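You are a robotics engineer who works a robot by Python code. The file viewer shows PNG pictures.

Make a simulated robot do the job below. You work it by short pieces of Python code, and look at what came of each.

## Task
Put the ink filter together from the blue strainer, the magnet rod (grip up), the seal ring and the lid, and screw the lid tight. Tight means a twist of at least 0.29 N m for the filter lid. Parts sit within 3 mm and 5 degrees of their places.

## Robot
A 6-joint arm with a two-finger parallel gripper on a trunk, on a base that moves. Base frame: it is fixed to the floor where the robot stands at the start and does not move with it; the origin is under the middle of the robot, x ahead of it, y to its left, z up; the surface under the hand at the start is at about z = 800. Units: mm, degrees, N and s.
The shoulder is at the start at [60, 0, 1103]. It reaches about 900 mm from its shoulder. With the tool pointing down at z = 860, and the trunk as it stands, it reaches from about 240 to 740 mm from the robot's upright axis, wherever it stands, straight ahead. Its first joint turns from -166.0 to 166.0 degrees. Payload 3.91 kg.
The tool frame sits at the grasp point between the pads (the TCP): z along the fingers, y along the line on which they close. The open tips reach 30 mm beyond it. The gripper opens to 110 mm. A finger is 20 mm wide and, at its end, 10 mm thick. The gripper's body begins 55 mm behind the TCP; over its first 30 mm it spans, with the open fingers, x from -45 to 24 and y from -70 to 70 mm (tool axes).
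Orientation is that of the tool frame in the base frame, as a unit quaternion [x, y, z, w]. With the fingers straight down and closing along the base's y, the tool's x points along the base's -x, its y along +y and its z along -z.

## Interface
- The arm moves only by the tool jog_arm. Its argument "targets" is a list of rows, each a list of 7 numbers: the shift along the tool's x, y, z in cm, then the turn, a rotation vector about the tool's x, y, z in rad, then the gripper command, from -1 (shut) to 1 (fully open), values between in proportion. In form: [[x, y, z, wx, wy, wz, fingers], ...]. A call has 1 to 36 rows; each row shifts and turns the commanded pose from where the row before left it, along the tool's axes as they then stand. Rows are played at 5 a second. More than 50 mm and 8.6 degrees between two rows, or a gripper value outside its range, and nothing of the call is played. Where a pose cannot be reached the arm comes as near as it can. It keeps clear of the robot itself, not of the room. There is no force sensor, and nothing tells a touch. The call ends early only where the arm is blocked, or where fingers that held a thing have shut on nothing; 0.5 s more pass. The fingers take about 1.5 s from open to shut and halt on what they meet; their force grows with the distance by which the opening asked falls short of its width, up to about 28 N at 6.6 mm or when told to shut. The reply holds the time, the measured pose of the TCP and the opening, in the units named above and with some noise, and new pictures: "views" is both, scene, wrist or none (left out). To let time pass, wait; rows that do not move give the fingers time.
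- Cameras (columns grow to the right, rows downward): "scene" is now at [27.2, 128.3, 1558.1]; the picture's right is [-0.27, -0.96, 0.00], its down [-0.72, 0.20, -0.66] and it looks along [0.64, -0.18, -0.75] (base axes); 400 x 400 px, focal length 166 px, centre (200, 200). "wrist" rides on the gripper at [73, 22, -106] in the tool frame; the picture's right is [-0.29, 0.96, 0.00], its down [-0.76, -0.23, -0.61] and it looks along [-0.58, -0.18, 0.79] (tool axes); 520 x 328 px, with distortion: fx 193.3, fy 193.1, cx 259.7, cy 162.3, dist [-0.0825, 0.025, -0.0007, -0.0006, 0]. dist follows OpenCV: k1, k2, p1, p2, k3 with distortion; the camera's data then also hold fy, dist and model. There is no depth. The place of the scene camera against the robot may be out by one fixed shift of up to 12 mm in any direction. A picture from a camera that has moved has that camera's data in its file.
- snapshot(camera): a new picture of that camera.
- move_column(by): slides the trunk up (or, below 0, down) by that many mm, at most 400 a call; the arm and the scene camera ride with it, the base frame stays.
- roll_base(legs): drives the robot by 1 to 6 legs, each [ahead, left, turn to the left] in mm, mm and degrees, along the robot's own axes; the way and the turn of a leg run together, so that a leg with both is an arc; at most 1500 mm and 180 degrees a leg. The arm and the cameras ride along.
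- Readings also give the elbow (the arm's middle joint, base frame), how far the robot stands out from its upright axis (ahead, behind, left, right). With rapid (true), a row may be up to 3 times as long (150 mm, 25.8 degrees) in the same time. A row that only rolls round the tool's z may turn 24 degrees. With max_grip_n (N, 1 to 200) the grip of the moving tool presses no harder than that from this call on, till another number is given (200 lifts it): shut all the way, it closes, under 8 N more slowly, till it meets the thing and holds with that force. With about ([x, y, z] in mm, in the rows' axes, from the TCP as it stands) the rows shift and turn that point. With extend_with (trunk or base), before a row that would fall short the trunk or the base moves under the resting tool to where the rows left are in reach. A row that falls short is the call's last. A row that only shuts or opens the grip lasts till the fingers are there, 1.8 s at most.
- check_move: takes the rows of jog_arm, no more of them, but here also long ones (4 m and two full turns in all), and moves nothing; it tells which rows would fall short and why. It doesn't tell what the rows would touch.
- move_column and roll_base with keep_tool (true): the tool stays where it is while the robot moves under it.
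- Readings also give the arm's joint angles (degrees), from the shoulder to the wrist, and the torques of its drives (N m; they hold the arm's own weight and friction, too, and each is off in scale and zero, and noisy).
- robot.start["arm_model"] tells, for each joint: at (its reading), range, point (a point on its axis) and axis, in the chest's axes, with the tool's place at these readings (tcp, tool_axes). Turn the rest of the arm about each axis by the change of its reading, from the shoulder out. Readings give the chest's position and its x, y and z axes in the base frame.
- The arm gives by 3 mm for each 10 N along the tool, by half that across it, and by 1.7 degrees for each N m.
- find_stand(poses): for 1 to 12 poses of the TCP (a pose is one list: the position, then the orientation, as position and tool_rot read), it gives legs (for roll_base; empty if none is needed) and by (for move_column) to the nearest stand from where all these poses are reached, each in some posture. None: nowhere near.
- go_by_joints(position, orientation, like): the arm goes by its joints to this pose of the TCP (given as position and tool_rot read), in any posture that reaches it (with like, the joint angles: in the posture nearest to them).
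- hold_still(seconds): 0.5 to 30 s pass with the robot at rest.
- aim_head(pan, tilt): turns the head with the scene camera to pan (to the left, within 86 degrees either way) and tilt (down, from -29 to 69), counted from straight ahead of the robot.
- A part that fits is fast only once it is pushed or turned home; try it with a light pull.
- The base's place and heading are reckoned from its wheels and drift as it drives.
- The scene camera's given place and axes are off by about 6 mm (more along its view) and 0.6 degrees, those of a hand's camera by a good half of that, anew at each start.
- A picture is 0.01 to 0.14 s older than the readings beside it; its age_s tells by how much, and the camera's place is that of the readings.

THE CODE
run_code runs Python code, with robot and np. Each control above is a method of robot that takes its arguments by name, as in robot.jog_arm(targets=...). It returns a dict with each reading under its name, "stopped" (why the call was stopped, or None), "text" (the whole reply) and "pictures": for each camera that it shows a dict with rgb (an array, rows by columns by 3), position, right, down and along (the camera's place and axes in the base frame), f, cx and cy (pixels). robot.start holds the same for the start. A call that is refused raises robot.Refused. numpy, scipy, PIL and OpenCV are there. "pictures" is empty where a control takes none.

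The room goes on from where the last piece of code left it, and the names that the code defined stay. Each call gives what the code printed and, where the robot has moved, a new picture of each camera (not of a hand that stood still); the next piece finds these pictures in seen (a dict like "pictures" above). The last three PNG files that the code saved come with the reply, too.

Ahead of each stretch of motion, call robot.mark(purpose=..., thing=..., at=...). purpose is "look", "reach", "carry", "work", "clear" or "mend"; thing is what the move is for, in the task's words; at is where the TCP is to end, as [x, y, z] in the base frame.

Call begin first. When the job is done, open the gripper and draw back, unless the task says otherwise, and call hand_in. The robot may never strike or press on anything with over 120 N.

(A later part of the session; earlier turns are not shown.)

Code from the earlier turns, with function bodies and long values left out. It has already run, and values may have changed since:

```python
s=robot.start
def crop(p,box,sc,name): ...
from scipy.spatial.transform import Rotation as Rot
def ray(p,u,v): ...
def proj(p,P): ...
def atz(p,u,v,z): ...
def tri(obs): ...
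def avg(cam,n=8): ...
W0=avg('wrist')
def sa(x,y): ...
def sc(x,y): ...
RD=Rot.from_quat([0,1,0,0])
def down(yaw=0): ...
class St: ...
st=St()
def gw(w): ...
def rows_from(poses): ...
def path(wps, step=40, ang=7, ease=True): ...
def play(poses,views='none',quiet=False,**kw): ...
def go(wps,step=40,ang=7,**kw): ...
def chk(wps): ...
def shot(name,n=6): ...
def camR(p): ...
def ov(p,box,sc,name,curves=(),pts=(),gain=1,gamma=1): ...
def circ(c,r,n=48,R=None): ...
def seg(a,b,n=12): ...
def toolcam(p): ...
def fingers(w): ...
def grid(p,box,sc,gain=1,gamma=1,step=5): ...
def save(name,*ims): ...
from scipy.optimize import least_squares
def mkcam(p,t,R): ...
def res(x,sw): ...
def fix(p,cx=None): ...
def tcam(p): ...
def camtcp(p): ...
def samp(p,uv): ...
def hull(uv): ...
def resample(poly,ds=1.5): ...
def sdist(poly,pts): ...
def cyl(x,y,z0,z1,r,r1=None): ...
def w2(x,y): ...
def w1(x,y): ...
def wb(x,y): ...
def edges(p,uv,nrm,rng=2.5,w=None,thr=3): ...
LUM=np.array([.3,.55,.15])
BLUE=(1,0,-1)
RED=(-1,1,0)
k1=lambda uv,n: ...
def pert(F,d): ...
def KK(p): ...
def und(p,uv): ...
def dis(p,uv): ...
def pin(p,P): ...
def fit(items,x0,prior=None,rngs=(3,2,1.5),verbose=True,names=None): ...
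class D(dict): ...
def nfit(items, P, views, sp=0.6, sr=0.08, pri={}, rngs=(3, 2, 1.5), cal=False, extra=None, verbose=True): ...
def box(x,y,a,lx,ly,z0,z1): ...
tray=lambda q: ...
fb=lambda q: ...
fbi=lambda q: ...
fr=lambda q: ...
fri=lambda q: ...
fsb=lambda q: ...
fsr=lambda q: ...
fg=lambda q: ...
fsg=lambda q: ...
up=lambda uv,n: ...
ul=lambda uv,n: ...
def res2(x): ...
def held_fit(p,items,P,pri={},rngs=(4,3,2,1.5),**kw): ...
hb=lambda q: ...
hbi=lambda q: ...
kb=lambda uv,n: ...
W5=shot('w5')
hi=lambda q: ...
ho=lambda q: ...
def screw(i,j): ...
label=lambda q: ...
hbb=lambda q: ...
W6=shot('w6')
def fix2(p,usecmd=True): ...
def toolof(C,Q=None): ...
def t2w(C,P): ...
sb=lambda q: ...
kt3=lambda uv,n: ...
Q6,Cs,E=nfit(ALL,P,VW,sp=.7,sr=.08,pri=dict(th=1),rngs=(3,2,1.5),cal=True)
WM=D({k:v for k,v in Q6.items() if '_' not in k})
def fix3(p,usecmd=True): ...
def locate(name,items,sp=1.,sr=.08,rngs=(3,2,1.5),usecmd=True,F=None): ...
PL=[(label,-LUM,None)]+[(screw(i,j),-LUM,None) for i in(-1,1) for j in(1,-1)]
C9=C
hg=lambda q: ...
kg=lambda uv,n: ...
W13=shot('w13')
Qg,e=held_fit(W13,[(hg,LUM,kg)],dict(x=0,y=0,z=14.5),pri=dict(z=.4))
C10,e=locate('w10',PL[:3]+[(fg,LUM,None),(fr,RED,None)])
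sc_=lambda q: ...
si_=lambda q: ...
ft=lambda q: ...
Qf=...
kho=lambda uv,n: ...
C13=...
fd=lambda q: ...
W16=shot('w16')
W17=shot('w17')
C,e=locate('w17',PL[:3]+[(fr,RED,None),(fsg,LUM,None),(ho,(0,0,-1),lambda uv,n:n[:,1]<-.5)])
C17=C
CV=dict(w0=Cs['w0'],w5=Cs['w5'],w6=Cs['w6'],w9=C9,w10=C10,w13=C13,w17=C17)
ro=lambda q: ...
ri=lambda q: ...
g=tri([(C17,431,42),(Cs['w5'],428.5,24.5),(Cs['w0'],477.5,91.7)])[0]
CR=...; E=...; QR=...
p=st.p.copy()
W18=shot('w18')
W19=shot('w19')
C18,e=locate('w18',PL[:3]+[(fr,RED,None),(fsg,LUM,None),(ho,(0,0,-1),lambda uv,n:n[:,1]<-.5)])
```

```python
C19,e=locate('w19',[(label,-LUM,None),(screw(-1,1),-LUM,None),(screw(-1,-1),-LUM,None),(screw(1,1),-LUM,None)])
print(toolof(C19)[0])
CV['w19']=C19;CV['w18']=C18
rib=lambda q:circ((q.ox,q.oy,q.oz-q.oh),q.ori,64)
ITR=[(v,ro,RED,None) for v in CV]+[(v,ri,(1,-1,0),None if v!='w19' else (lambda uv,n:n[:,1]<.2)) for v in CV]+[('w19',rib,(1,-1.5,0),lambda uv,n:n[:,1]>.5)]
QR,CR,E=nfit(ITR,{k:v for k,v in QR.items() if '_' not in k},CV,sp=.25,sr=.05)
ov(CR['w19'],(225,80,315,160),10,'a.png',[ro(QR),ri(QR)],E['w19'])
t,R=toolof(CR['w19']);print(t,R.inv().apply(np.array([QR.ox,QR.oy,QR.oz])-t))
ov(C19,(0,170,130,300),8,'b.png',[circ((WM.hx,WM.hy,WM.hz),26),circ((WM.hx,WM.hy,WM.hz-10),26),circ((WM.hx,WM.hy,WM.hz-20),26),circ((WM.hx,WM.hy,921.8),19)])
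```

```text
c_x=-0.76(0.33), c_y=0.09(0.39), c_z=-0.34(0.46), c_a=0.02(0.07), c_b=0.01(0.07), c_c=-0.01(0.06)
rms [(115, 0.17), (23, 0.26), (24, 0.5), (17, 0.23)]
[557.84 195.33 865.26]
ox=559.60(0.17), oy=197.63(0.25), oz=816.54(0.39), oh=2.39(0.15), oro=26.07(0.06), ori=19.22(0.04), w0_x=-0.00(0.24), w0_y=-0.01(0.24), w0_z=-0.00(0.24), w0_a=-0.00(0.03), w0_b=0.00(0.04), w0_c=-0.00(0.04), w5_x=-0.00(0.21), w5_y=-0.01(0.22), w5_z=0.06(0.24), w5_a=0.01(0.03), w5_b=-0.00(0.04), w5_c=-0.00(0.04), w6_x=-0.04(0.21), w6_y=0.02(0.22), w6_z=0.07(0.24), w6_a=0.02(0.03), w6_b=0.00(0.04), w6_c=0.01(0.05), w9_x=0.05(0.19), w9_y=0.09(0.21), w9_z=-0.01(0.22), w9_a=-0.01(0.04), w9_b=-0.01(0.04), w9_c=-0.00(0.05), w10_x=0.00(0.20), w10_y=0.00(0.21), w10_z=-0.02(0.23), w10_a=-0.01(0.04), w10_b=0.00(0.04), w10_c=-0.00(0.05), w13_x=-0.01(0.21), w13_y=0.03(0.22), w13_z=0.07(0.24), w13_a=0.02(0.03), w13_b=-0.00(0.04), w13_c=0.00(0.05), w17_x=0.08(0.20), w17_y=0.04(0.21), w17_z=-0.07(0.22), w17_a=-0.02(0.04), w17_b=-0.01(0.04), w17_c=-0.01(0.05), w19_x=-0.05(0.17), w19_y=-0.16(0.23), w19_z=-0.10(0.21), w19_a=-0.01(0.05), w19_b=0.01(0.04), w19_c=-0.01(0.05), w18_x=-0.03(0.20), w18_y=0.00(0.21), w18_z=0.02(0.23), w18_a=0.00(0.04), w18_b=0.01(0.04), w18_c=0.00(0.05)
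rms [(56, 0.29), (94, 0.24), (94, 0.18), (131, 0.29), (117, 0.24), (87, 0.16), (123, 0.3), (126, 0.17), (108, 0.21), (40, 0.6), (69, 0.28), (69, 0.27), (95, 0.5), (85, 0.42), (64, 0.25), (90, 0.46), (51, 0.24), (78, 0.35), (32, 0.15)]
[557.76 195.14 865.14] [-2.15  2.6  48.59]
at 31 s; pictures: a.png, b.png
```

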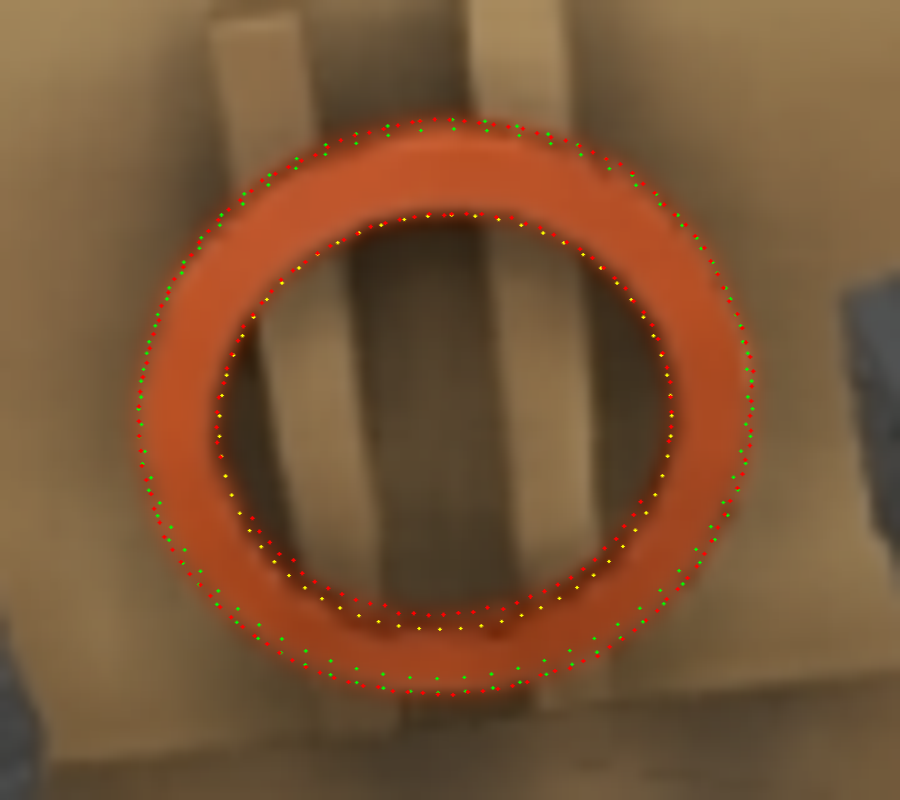

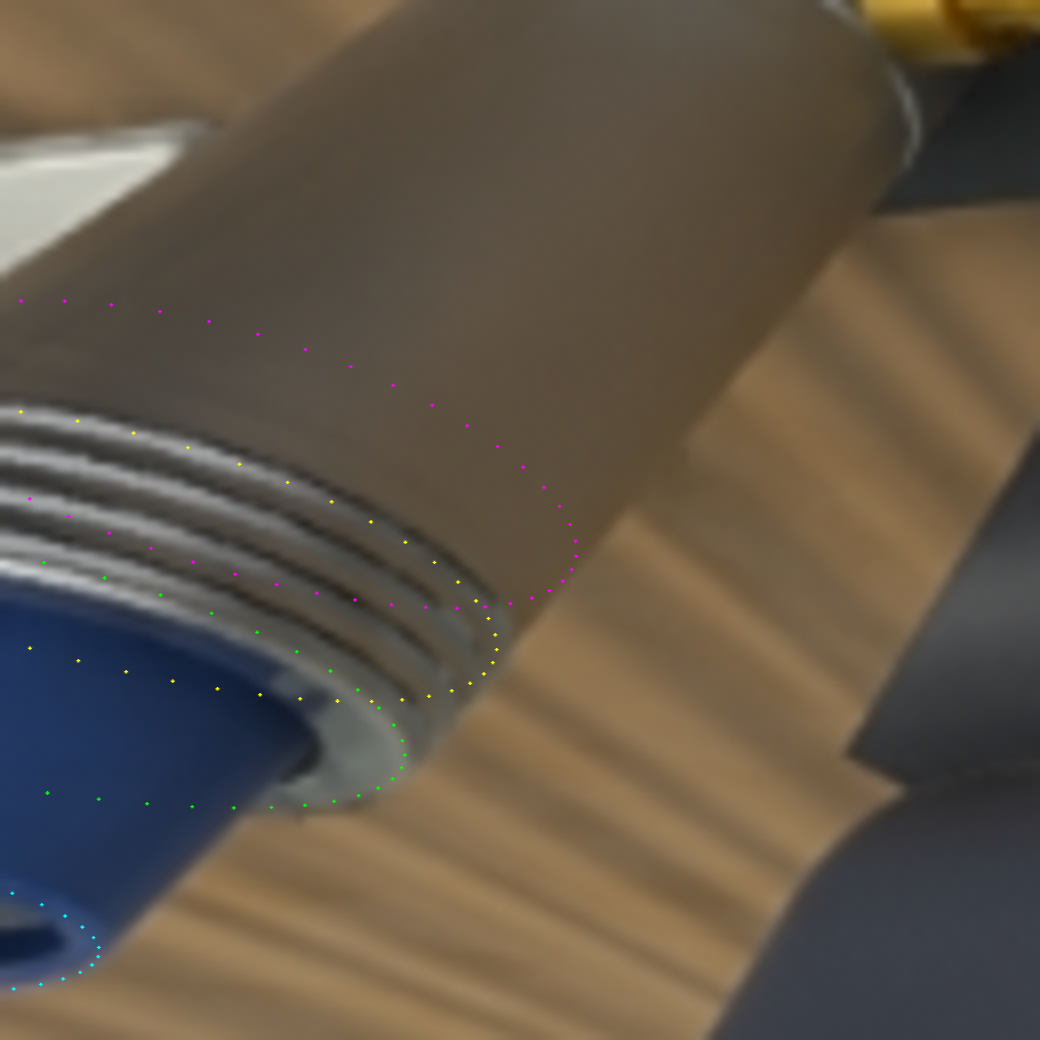

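```python
WM.update({k:v for k,v in QR.items() if '_' not in k})
r=go([((561.0,198.3,842.8),None,gw(60))],step=12)
W20=shot('w20')
hro=lambda q:cyl(q.x,q.y,q.z,q.z+WM.oh,WM.oro);hri=lambda q:circ((q.x,q.y,q.z),WM.ori,64);hrb=lambda q:circ((q.x,q.y,q.z+WM.oh),WM.ori,64)
HR=[(hro,RED,kb),(hri,(1,-1,0),lambda uv,n:n[:,1]<.2),(hrb,(1,-1.5,0),lambda uv,n:n[:,1]>.5)]
Qr,e=held_fit(W20,[(hro,RED,None)]+HR[1:],dict(x=0,y=0,z=26))
ov(tcam(W20),(195,70,345,190),7,'a.png',[hro(Qr)]+fingers(r['grip_width']),e)
```

```text
t 32.1 pos [559.9, 199.6, 844.4] err [-1.1  1.3  1.6] rot err [-0.11 -0.46  0.  ] w 61.9 stop None 
  q [-21.8, 62.4, 0.0, 70.1, -0.3, 47.3, 22.0] tq [-0.71, -20.01, 1.1, -4.98, 0.21, -0.11, 0.04]
x=0.15(0.11), y=-1.09(0.06), z=26.03(0.22)
rms [(140, 0.24), (57, 0.33), (36, 0.17)]
at 32 s; pictures: scene, wrist, a.png
```

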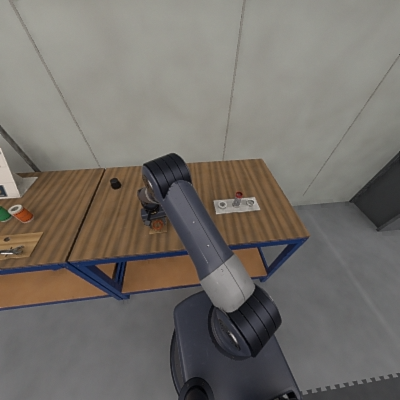

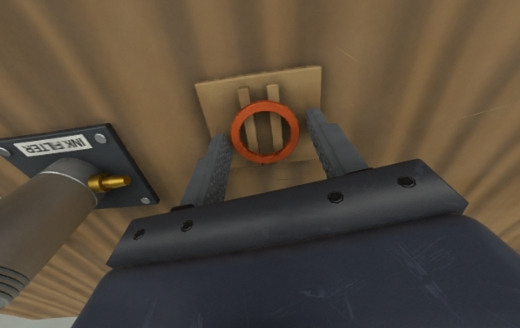

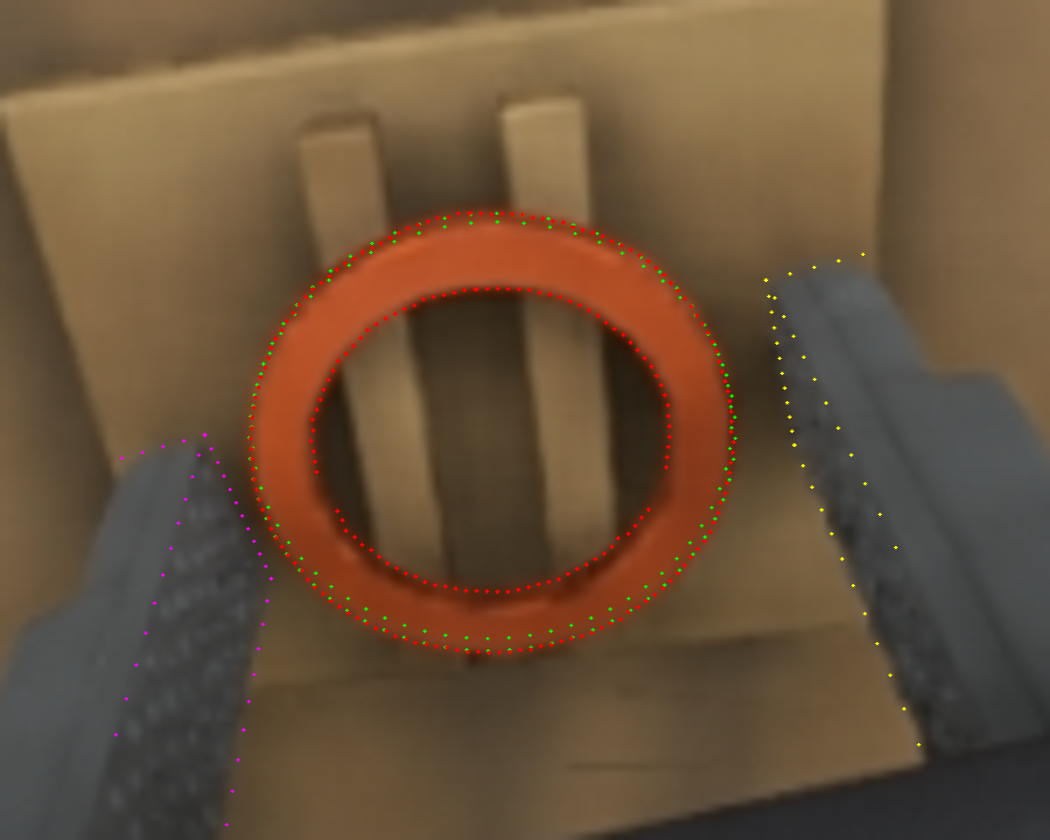

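```python
p=st.p+[0,-.5,-.8]
r=play([(p,st.R,gw(57)),(p,st.R,-1.)],max_grip_n=9)
W21=shot('w21')
Qr,e=held_fit(W21,HR,dict(x=0,y=0,z=25.3))
ov(tcam(W21),(195,70,345,190),7,'a.png',[hro(Qr)]+fingers(r['grip_width']),e)
# collar and grip in the housing
gp=lambda q:cyl(q.u,q.v,q.w,q.w-21.7,7.81)
Qs,_,e=nfit([('c',sc_,BLUE,lambda uv,n:(uv[:,1]<128)),('c',si_,LUM,lambda uv,n:(uv[:,1]<126)),('c',gp,LUM,lambda uv,n:uv[:,1]<125)],dict(x=557.6,y=4.,z=921.8,u=557.8,v=4.2,w=941.3),dict(c=C18),sp=0,pri=dict(z=.2,w=.2),rngs=(1.5,1))
```

```text
t 33.7 pos [559.5, 197.6, 842.6] err [-1.5 -0.2  0.6] rot err [-0.11 -0.11  0.  ] w 51.3 stop None 
  q [-21.6, 62.5, 0.0, 70.0, -0.2, 47.4, 21.8] tq [-0.06, -19.93, 0.38, -5.36, 0.21, 0.07, -0.11]
x=-0.02(0.13), y=-0.24(0.07), z=24.21(0.25)
rms [(91, 0.21), (57, 0.24), (37, 0.33)]
x=557.27(0.12), y=3.81(0.09), z=921.95(0.19), u=558.40(0.21), v=3.98(0.14), w=941.29(0.20)
rms [(70, 0.34), (54, 0.45), (31, 0.11)]
at 34 s; pictures: scene, wrist, a.png
```

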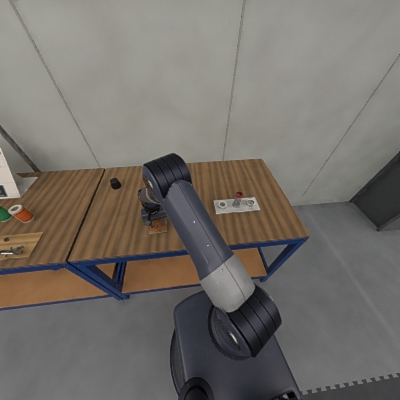

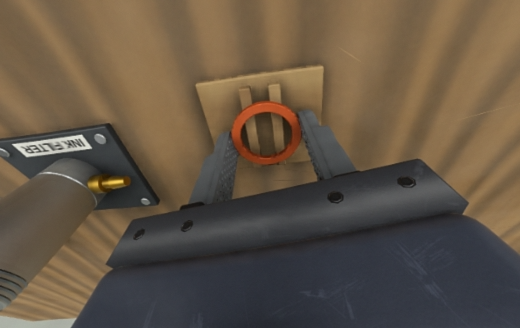

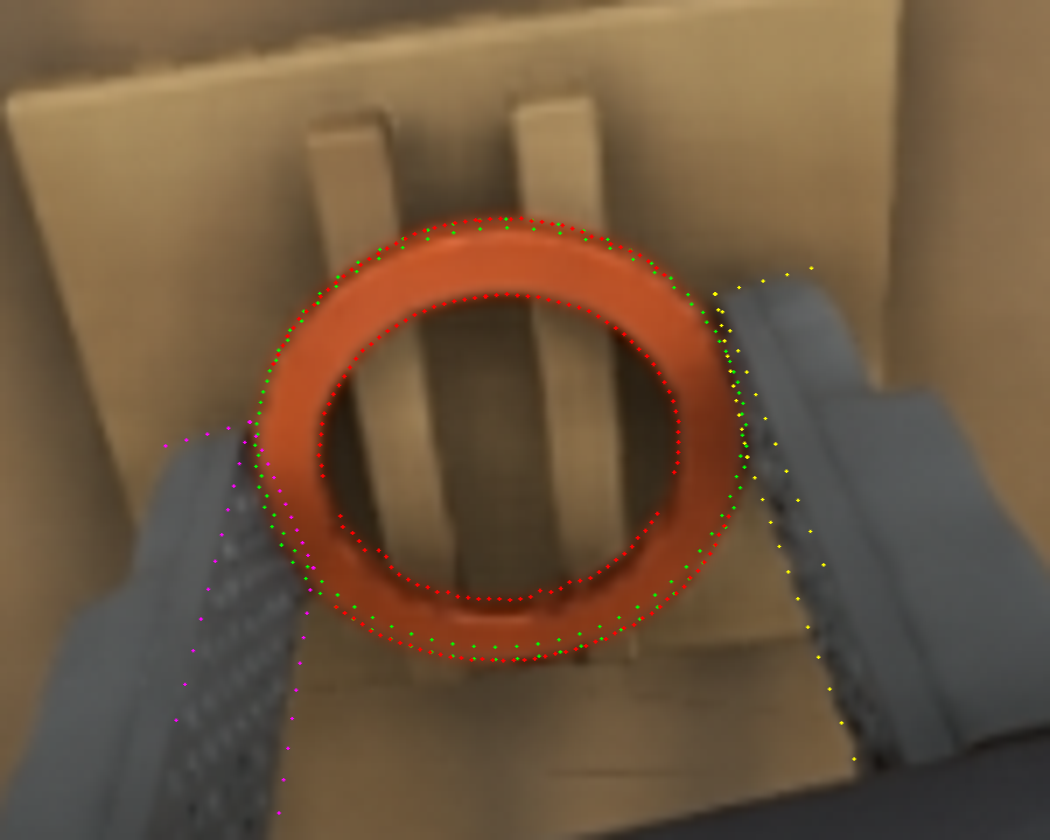

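```python
robot.mark(purpose='carry',thing='seal ring',at=[557.5,4,936.5])
p=st.p.copy()
r=go([(p+[0,-1,30],),((560,150,950),),((558.5,60,988),),((558,10,984),),((558,4.8,968),),((558,4.8,951.5),)],step=32)
W22=shot('w22')
def tilt(q): return Rot.from_rotvec(np.radians([q.a,q.b,0]))
def tc(q,dz,r): return circ(np.array([q.x,q.y,q.z])+tilt(q).apply([0,0,dz]),r,64,tilt(q))
HRT=[(lambda q:np.vstack([tc(q,0,WM.oro),tc(q,WM.oh,WM.oro)]),RED,kb),(lambda q:tc(q,0,WM.ori),(1,-1,0),lambda uv,n:n[:,1]<.2),(lambda q:tc(q,WM.oh,WM.ori),(1,-1.5,0),lambda uv,n:n[:,1]>.5)]
Qr2,e=held_fit(W22,HRT,dict(x=0,y=0,z=24.3,a=0,b=0),rngs=(3,2,1.5))
LH=PL[:3]+[(fr,RED,None),(fsg,LUM,None),(ho,(0,0,-1),lambda uv,n:n[:,1]<-.7)]
C,e2=locate('w22',LH)
print(toolof(C)[0],'ring',t2w(C,[Qr2.x,Qr2.y,Qr2.z+2.8]),t2w(C,[Qr.x,Qr.y,Qr.z+2.8]))
ov(C,(215,75,315,175),10,'a.png',[circ((Qs.x,Qs.y,921.8),19)],e)
```

```text
t 36.3 pos [556.2, 4.4, 953.0] err [-1.8 -0.4  1.5] rot err [-0.11 -0.11  0.  ] w 51.3 stop None 
  q [-0.5, 45.7, 0.0, 79.9, 0.0, 54.3, 0.6] tq [-1.56, -17.95, 0.21, -5.35, 0.11, -0.13, 0.02]
x=-0.26(0.25), y=-0.32(0.09), z=24.74(0.53), a=-0.11(0.52), b=-1.12(0.66)
rms [(91, 0.18), (57, 0.19), (37, 0.55)]
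c_x=-0.52(0.22), c_y=-0.48(0.24), c_z=0.53(0.25), c_a=0.05(0.05), c_b=-0.01(0.05), c_c=0.02(0.03)
rms [(103, 0.14), (20, 0.19), (19, 0.2), (80, 0.31), (46, 0.31), (35, 0.17)]
[556.47   4.08 951.97] ring [556.69   3.68 924.44] [556.45   3.76 924.96]
at 36 s; pictures: scene, wrist, a.png
```

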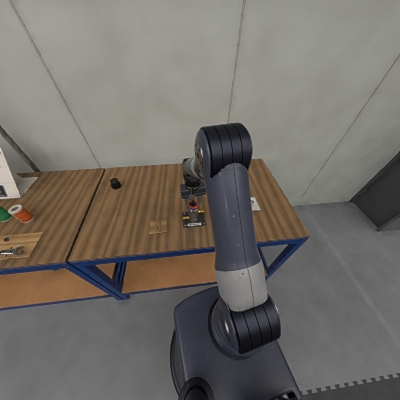

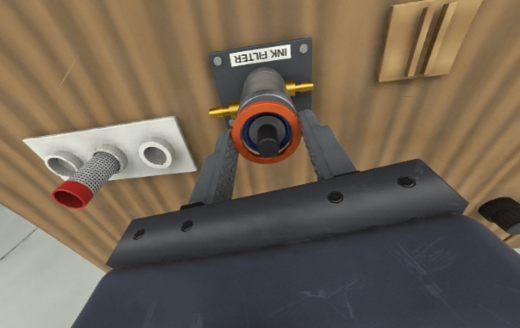

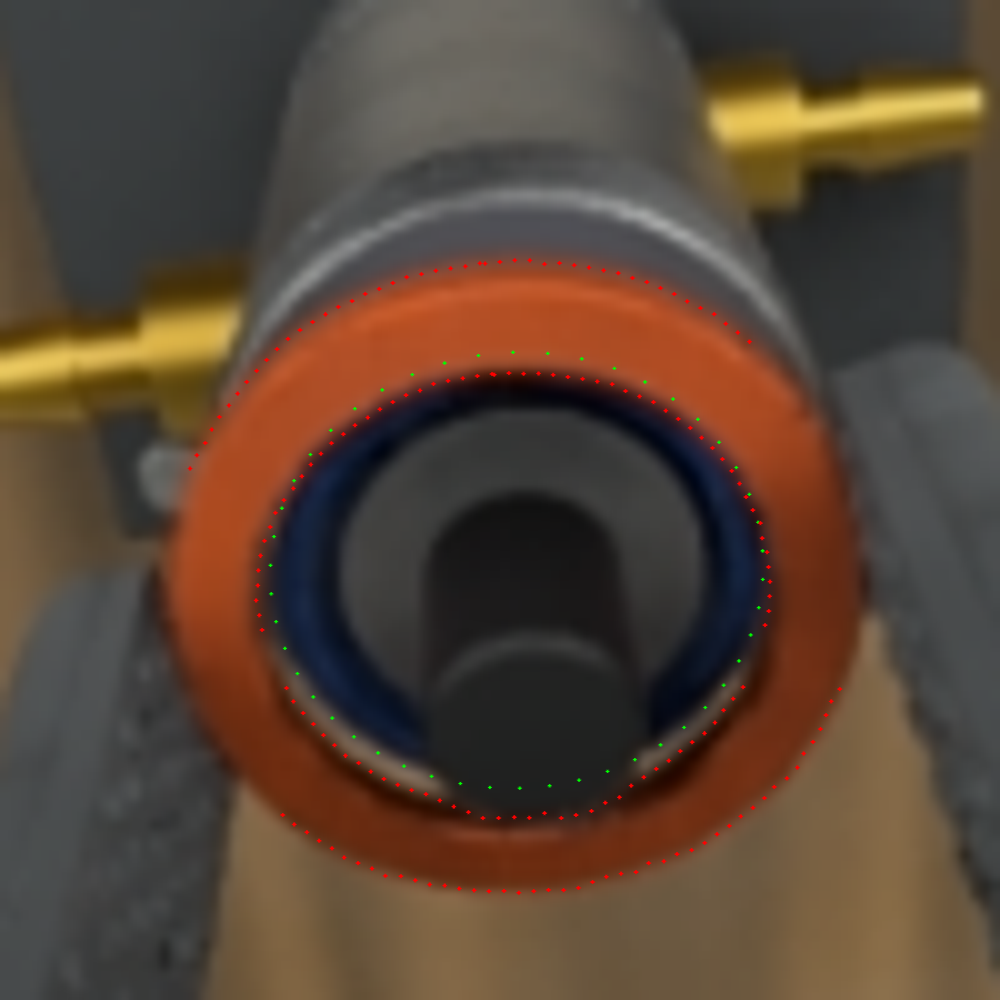

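```python
p=st.p+[.45,.05,0]
r=play([(p+[0,0,-z],st.R,-1.) for z in(1,3.5,6.5)])
W23=shot('w23')
Qr2,e=held_fit(W23,HRT,dict(x=0,y=0,z=24.3,a=0,b=0),rngs=(3,2,1.5))
C,e2=locate('w23',LH)
print(toolof(C)[0],'ring',t2w(C,[Qr2.x,Qr2.y,Qr2.z+2.8]),t2w(C,[Qr.x,Qr.y,Qr.z+2.8]))
ov(C,(215,75,315,175),9,'a.png',[circ((Qs.x,Qs.y,921.8),19)],e)
```

```text
t 37.2 pos [557.8, 4.1, 945.2] err [-0.65 -0.75  0.2 ] rot err [-0.11 -0.11  0.  ] w 51.3 stop None 
  q [-0.6, 46.5, 0.0, 79.8, -0.1, 53.5, 0.6] tq [-0.75, -17.69, 0.87, -5.76, 0.23, -0.09, 0.06]
x=-0.09(0.25), y=-0.25(0.09), z=24.31(0.53), a=0.20(0.58), b=-0.86(0.66)
rms [(91, 0.23), (57, 0.11), (23, 0.93)]
c_x=-0.25(0.21), c_y=-0.18(0.23), c_z=0.96(0.24), c_a=0.03(0.05), c_b=-0.07(0.05), c_c=-0.01(0.03)
rms [(106, 0.14), (21, 0.23), (19, 0.14), (83, 0.26), (47, 0.32), (37, 0.16)]
[557.7    4.02 945.64] ring [557.78   3.7  918.53] [557.71   3.71 918.63]
at 37 s; pictures: scene, wrist, a.png
```

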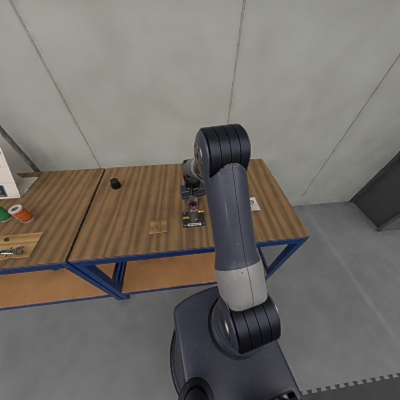

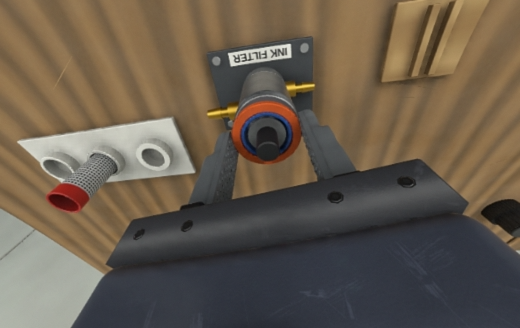

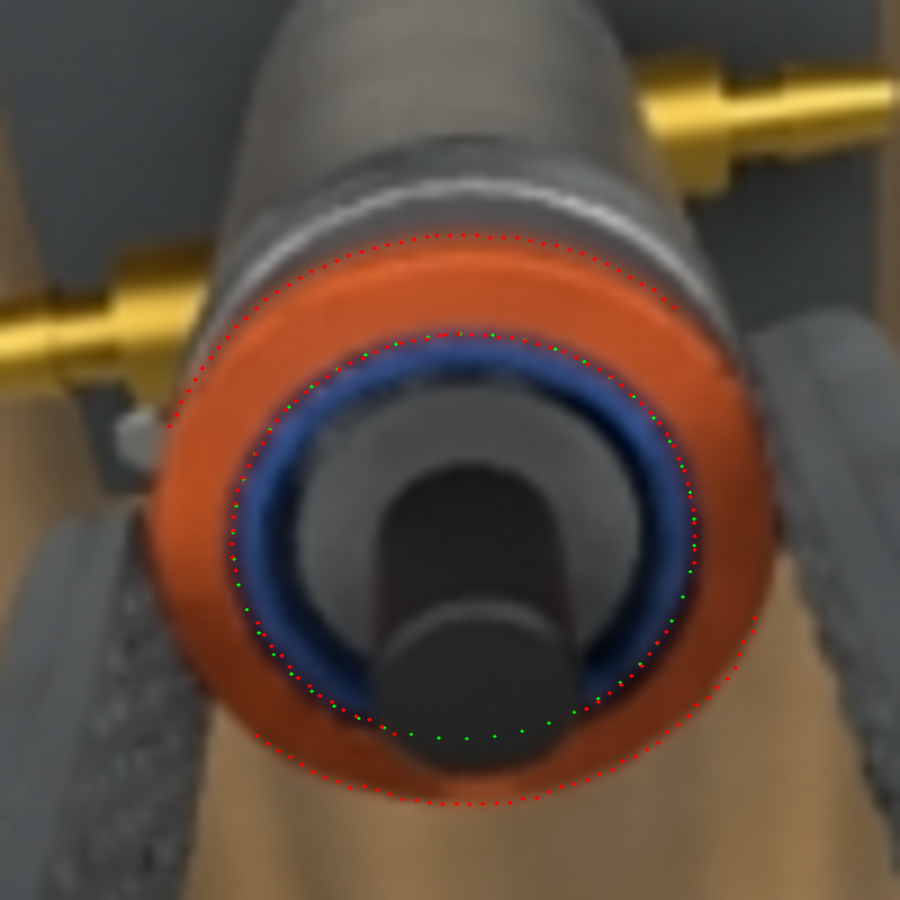

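```python
p=st.p+[-.1,.1,0]
r=play([(p+[0,0,-z],st.R,-1.) for z in(3,7,9.5,9.5)])
robot.mark(purpose='clear',thing='seal ring',at=[558,10,990])
p=st.p.copy()
r=play([(p,st.R,gw(64)),(p,st.R,gw(64))])
W24=shot('w24')
C24,e2=locate('w24',LH[:-1])
wr=[('c',lambda q:np.vstack([tc(q,0,WM.oro),tc(q,-WM.oh,WM.oro)]),RED,lambda uv,n:n[:,1]<.6)]
Qw,_,e=nfit(wr,dict(x=557.6,y=4,z=908.6,a=0,b=0),dict(c=C24),sp=0,rngs=(3,2,1.5))
Qw,_,e=nfit(wr,dict(x=557.6,y=4,z=908.6,a=0,b=0),dict(c=C24),sp=0,pri=dict(a=.1,b=.1),rngs=(3,2,1.5))
ov(C24,(215,75,315,175),9,'a.png',[ho(WM)],e['c'])
```

```text
t 38.1 pos [557.9, 4.7, 939.0] err [-0.45 -0.25  3.5 ] rot err [-0.   -0.11  0.  ] w 51.3 stop None 
  q [-0.5, 47.3, 0.0, 79.8, 0.1, 52.6, 0.5] tq [-0.1, -13.5, 0.65, -3.18, 0.22, -0.1, -0.11]
t 39.3 pos [559.3, 6.0, 936.6] err [0.95 1.05 1.1 ] rot err [-0.   -0.11  0.  ] w 64.2 stop None 
  q [-0.6, 47.6, 0.0, 80.0, 0.0, 52.2, 0.6] tq [-0.83, -18.22, 0.67, -5.7, 0.24, 0.01, -0.02]
c_x=-0.44(0.28), c_y=-0.33(0.28), c_z=0.06(0.29), c_a=0.04(0.06), c_b=-0.01(0.07), c_c=-0.03(0.03)
rms [(110, 0.14), (21, 0.15), (20, 0.16), (87, 0.3), (48, 0.29)]
x=558.02(0.19), y=3.76(0.09), z=910.78(0.40), a=-0.39(0.98), b=-0.83(1.34)
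rms [(96, 0.15)]
x=557.92(0.15), y=3.77(0.07), z=910.82(0.39), a=0.00(0.10), b=-0.00(0.10)
rms [(97, 0.16)]
at 39 s; pictures: scene, wrist, a.png
```

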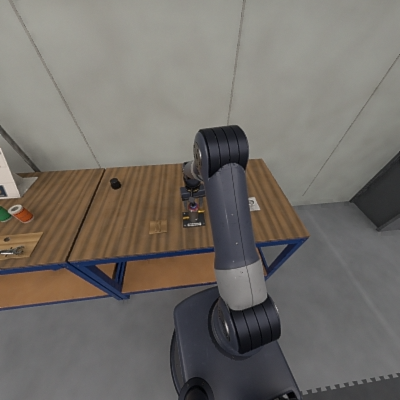

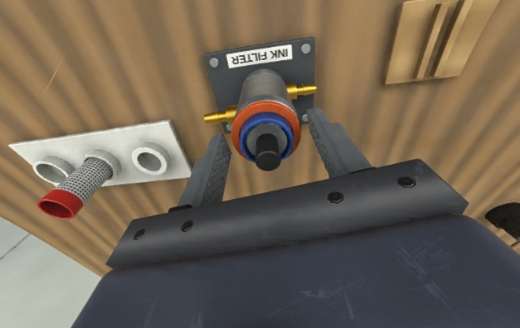

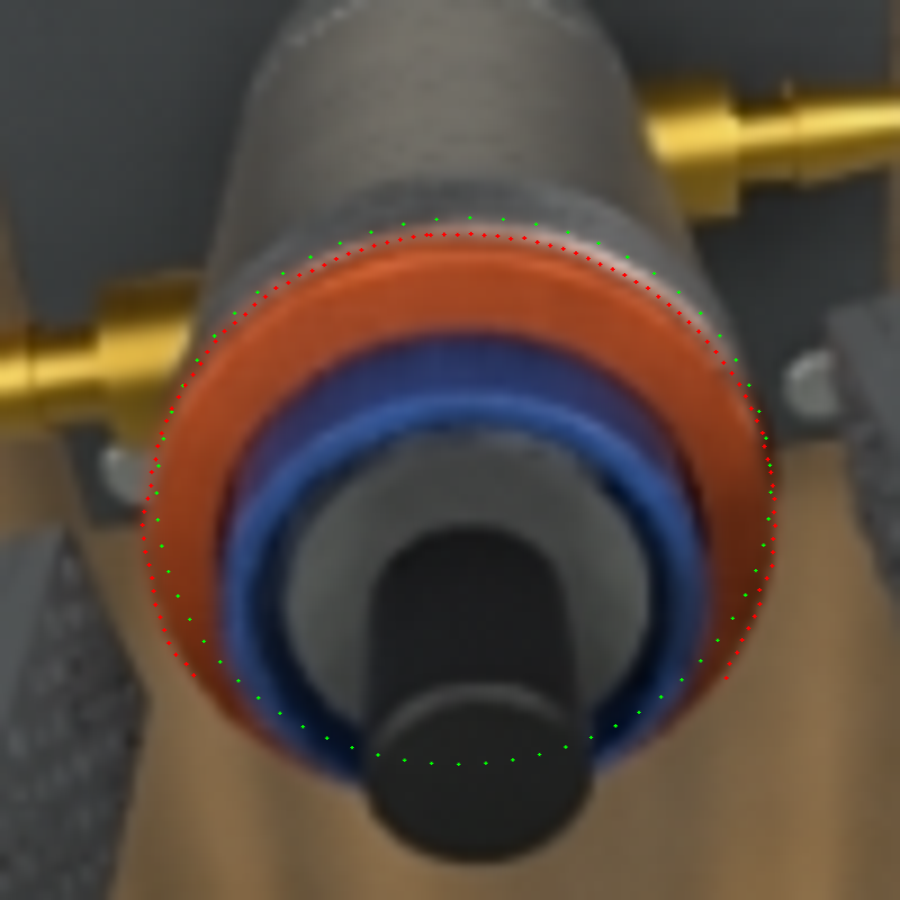

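```python
l1=lambda q:cyl(q.dx,q.dy,q.dz,q.dz+q.h1,q.r1);l2=lambda q:cyl(q.dx,q.dy,q.dz+q.h1,q.dz+q.h2,q.r2);l3=lambda q:circ((q.dx,q.dy,q.dz+q.h2),q.r2,64)
for z in(850,855,860,865): print(atz(C13,473.5,189,z),atz(Cs['w5'],505,184,z))
print(atz(C13,456,175,800.5),atz(Cs['w5'],483,170,800.5))
P=D(dx=950,dy=430,dz=800.5,h1=24,r1=31,h2=58,r2=26)
g=atz(C13,473.5,189,858);P.update(dx=g[0],dy=g[1])
ov(C13,(436,158,496,208),14,'a.png',[l1(P),l2(P)],gain=2)
ov(Cs['w5'],(460,152,520,202),14,'b.png',[l1(P),l2(P)],gain=2)
print(st.last['text'])
```

```text
[939.2  423.24 850.  ] [941.1  425.01 850.  ]
[931.83 416.69 855.  ] [933.6  417.31 855.  ]
[924.47 410.15 860.  ] [926.11 409.6  860.  ]
[917.11 403.6  865.  ] [918.62 401.89 865.  ]
[936.99 421.   800.5 ] [938.02 421.59 800.5 ]
time_s: 39.3
position: [559.3, 6.0, 936.6]
tool_rot: [0.0, 1.0, 0.0, 0.001]
grip_width: 64.2
joint angles: [-0.6, 47.6, 0.0, 80.0, 0.0, 52.2, 0.6]
joint torques: [-0.83, -18.22, 0.67, -5.7, 0.24, 0.01, -0.02]
elbow: [306.4, 2.5, 1367.8]
joints allow a turn about the tool's z of: [170.0, -170.0]
trunk travel left (down, up): [-543.0, 47.0]
robot x, y, heading: [2.6, 4.3, -0.0]
stands out: [603.0, 296.0, 296.0, 296.0]
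chest position: [1.7, 0.0, 1103.3]
chest axes: [[1.0, 0.0, -0.001], [0.0, 1.0, -0.0005], [0.001, 0.0005, 1.0]]
head pan, tilt: [-15.7, 48.6]
at 39 s; pictures: a.png, b.png
```

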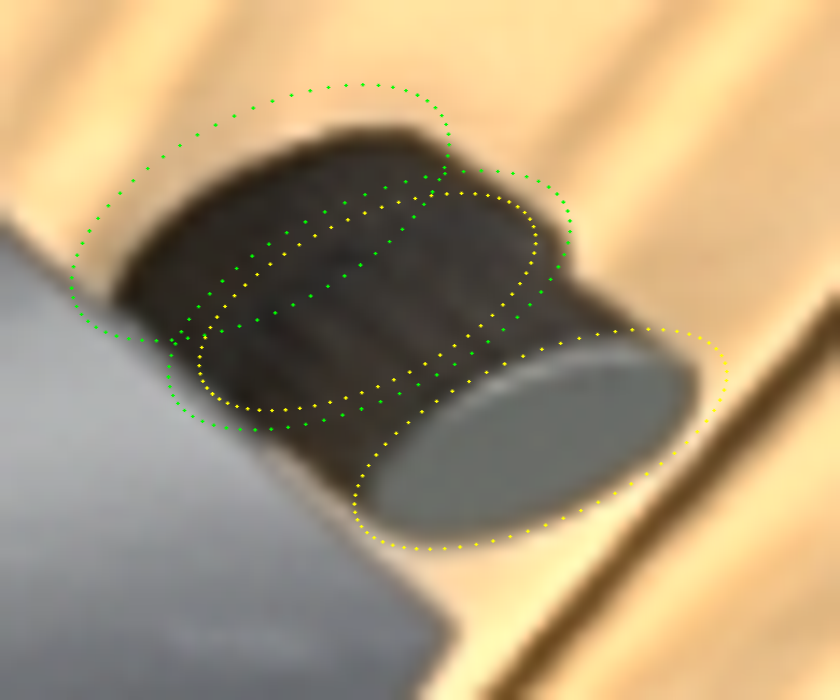

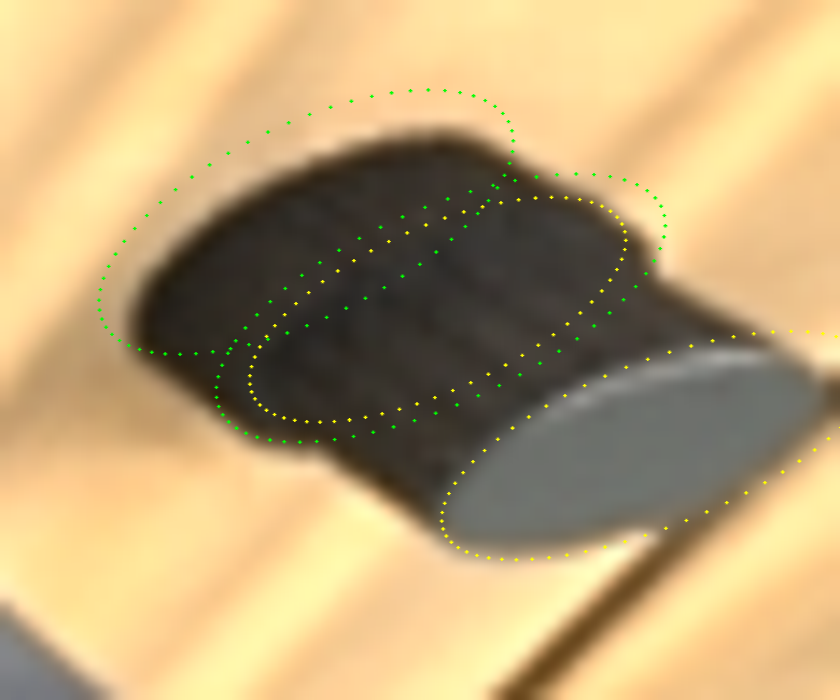

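```python
g=atz(C13,473.5,189,852);P.update(dx=g[0],dy=g[1],h2=51.5,h1=21,r1=29.5,r2=24)
ax=np.array([.8,.6])
CL=dict(w13=C13,w5=Cs['w5'],w6=Cs['w6'],w18=C18,w17=C17,w0=Cs['w0'])
IL=[(v,l1,LUM,lambda uv,n:(n@ax<.05)&(n[:,1]<.3)) for v in CL]+[(v,l2,LUM,lambda uv,n:n@ax>.1) for v in('w13','w5','w6','w18')]+[(v,l3,-LUM,lambda uv,n:n@ax<-.4) for v in('w13','w5','w6','w18')]
QL,CLs,E=nfit(IL,P,CL,sp=.3,sr=.05,pri=dict(dz=1.))
ov(CLs['w13'],(436,158,496,208),12,'a.png',[l1(QL),l2(QL)],E['w13'],gain=2)
for q in [(146,73),(300,47),(480,20)]: print(atz(Cs['w0'],*q,800.5))
save('b.png',grid(W0,(130,0,520,90),3,1.5,step=20))
S1=avg('scene');save('c.png',grid(S1,(0,200,320,400),4,1.5,step=20))
AM=s['arm_model']
def fk(q):
    T=np.eye(4)
    for i in range(7):
        a=np.array(AM['axis'][i]);
        if not a.any(): continue
        R=Rot.from_rotvec(a/np.linalg.norm(a)*np.radians(q[i]-AM['at'][i])).as_matrix();p=np.array(AM['point'][i])
        M=np.eye(4);M[:3,:3]=R;M[:3,3]=p-R@p;T=T@M
    return T[:3,:3]@AM['tcp']+T[:3,3],T[:3,:3]@np.array(AM['tool_axes']).T
print(fk(st.last['joint angles']))
for e in(2,5,10,20,30):
    o=least_squares(lambda x:[fk([0,x[0],0,e,0,180-x[0]-e,0])[0][2]+205],[80.]);print(e,o.x,fk([0,o.x[0],0,e,0,180-o.x[0]-e,0])[0])
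```

```text
dx=937.13(1.47), dy=420.10(1.33), dz=800.47(0.93), h1=17.96(3.59), r1=28.63(0.30), h2=52.26(0.30), r2=25.02(0.22), w13_x=-0.02(0.29), w13_y=-0.02(0.29), w13_z=-0.01(0.28), w13_a=-0.00(0.04), w13_b=0.01(0.04), w13_c=-0.00(0.04), w5_x=0.01(0.29), w5_y=0.05(0.29), w5_z=0.05(0.28), w5_a=0.02(0.04), w5_b=-0.01(0.04), w5_c=0.01(0.04), w6_x=0.01(0.29), w6_y=-0.00(0.29), w6_z=0.01(0.28), w6_a=-0.00(0.04), w6_b=0.00(0.04), w6_c=-0.00(0.04), w18_x=0.01(0.29), w18_y=-0.02(0.29), w18_z=0.01(0.28), w18_a=-0.00(0.04), w18_b=0.00(0.04), w18_c=-0.01(0.04), w17_x=0.02(0.29), w17_y=-0.06(0.29), w17_z=-0.08(0.28), w17_a=-0.02(0.04), w17_b=0.01(0.04), w17_c=-0.02(0.04), w0_x=-0.03(0.29), w0_y=0.05(0.29), w0_z=0.02(0.29), w0_a=0.02(0.04), w0_b=-0.00(0.04), w0_c=0.02(0.04)
rms [(30, 0.21), (31, 0.16), (31, 0.16), (32, 0.17), (34, 0.15), (22, 0.12), (22, 0.3), (16, 0.59), (18, 0.81), (23, 0.47), (18, 0.33), (20, 0.33), (19, 0.28), (22, 0.38)]
[ 299.31 -540.74  800.5 ]
[ 352.85 -197.99  800.5 ]
[406.35 159.26 800.5 ]
(array([ 556.83,    5.23, -165.81]), array([[-1.,  0.,  0.],
       [ 0.,  1., -0.],
       [-0., -0., -1.]]))
2 [89.08] [ 758.52    0.01 -205.  ]
5 [87.64] [ 756.39    0.01 -205.  ]
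10 [85.24] [ 751.79    0.01 -205.  ]
20 [80.45] [ 738.64    0.01 -205.  ]
30 [75.67] [ 720.33    0.01 -205.  ]
at 39 s; pictures: a.png, b.png, c.png
```

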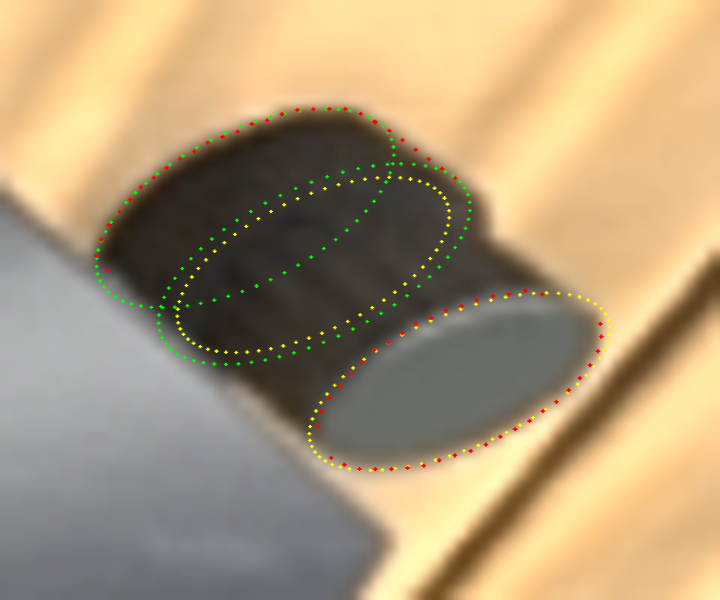

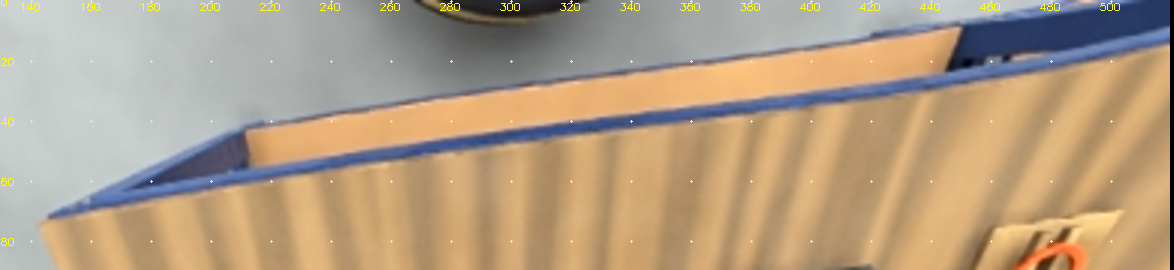

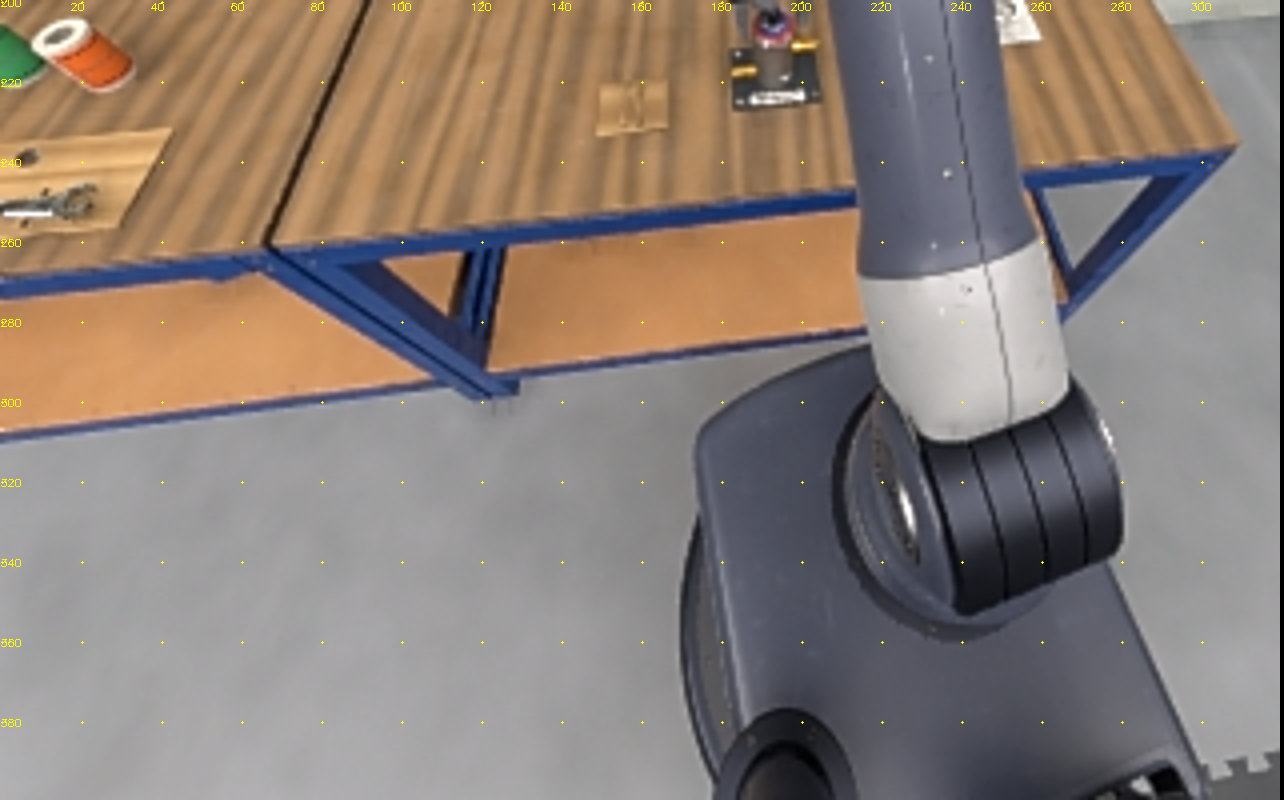

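```python
def lean(yaw,th): return Rot.from_euler('z',yaw,degrees=True)*Rot.from_euler('y',-th,degrees=True)*RD
RL=lean(6,35);print(RL.as_matrix())
p=st.p.copy()
r=go([(p+[0,0,25],),(p+[2,2,52],)],step=25,quiet=True)
W25=shot('w25')
robot.mark(purpose='reach',thing='lid',at=[927,419,855])
chk([((690,62,985),RL)])
r=go([((600,22,1000),lean(2,11),gw(68)),((690,62,985),RL,gw(76))],step=36)
W26=shot('w26')
b0=np.array(r['robot x, y, heading']);r0=r
r=robot.roll_base(legs=[[88,330,0]]);print(r['text']);st.last=r
b1=np.array(r['robot x, y, heading'])
Rb=Rot.from_euler('z',b1[2]-b0[2],degrees=True)
st.p=Rb.apply(st.p-np.r_[b0[:2],0])+np.r_[b1[:2],0];st.R=Rb*st.R;print(st.p,st.R.as_quat())
W27=shot('w27')
```

```text
[[-0.81 -0.1   0.57]
 [-0.09  0.99  0.06]
 [-0.57  0.   -0.82]]
every row is in reach
t 42.6 pos [689.6, 61.8, 985.7] err [-0.4 -0.2  0.7] rot err [0.07 0.02 0.27] w 75.3 stop None 
  q [-5.5, 48.5, 0.0, 75.5, 1.6, 21.0, -2.1] tq [-0.36, -19.02, 0.62, -6.55, 0.3, -0.79, -0.09]
time_s: 44.8
position: [775.5, 383.9, 986.6]
tool_rot: [-0.051, 0.952, 0.018, 0.3]
grip_width: 75.3
joint angles: [-5.5, 48.3, 0.0, 75.7, 1.7, 21.0, -2.2]
joint torques: [-1.56, -18.32, 0.83, -7.07, 0.17, -0.67, 0.04]
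elbow: [396.3, 346.8, 1366.7]
trunk travel left (down, up): [-543.0, 47.0]
robot x, y, heading: [82.7, 323.7, -0.4]
stands out: [719.0, 296.0, 296.0, 296.0]
chest position: [87.5, 324.0, 1103.0]
chest axes: [[1.0, -0.0046, -0.0009], [0.0046, 1.0, -0.0002], [0.0009, 0.0002, 1.0]]
head pan, tilt: [-15.7, 48.6]
[770.49 376.6  985.  ] [-0.05  0.95  0.01  0.3 ]
at 45 s; pictures: scene, wrist
```

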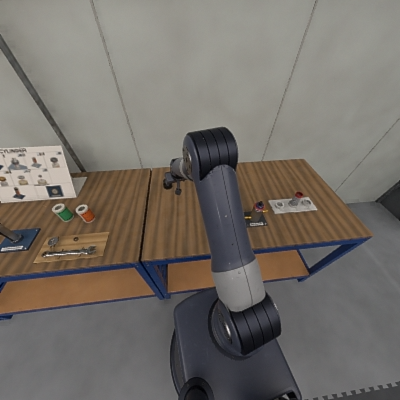

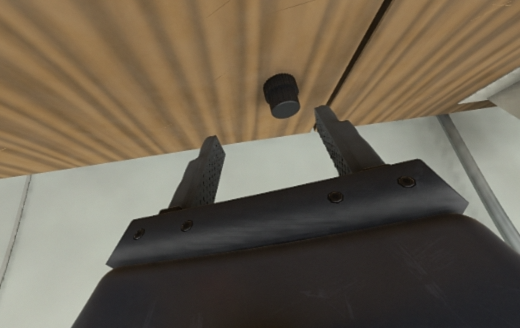

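```python
c0=np.array(r0['chest position']);c1=np.array(r['chest position']);print(c0,c1)
Rb=Rot.from_euler('z',-.0046);st.p=Rb.apply(np.array([690-1.5,62,0]))+[87.3,324.2,985];st.R=Rb*RL;W27['cmd']=(st.p.copy(),st.R);print(st.p,camtcp(W27)[0],np.degrees((W27['R']*st.R.inv()).as_rotvec()),np.degrees((camtcp(W27)[1]*st.R.inv()).as_rotvec()))
PLd=D({k:v for k,v in QL.items() if '_' not in k});PLd['h1']=21
ov(fix3(W27),(250,62,315,127),12,'a.png',[l1(PLd),l2(PLd)],gain=2)
ov(fix3(W26),(0,0,520,240),2,'b.png',[l1(PLd),l2(PLd)],gain=1.3)
C25,e2=locate('w25',PL+LH[3:-1])
Qw,_,e=nfit([(v,)+wr[0][1:] for v in 'cd'],dict(x=557.6,y=4,z=909.6,a=0,b=0),dict(c=C24,d=C25),sp=0,pri=dict(a=.1,b=.1),rngs=(3,2,1.5))
ov(C25,(215,55,315,155),8,'c.png',[ho(WM)],e['d'])
```

```text
[   1.7    0.1 1103.3] [  87.5  324.  1103. ]
[776.08 383.03 985.  ] [774.82 381.54 984.05] [0.21 0.03 0.46] [0.17 0.24 0.19]
c_x=-0.35(0.35), c_y=0.43(0.36), c_z=0.71(0.32), c_a=0.02(0.06), c_b=-0.03(0.07), c_c=0.01(0.04)
rms [(92, 0.14), (18, 0.19), (17, 0.22), (14, 0.18), (13, 0.36), (71, 0.24), (43, 0.43)]
x=557.94(0.11), y=3.81(0.06), z=910.95(0.33), a=-0.00(0.10), b=-0.01(0.10)
rms [(97, 0.17), (80, 0.2)]
at 45 s; pictures: a.png, b.png, c.png
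```

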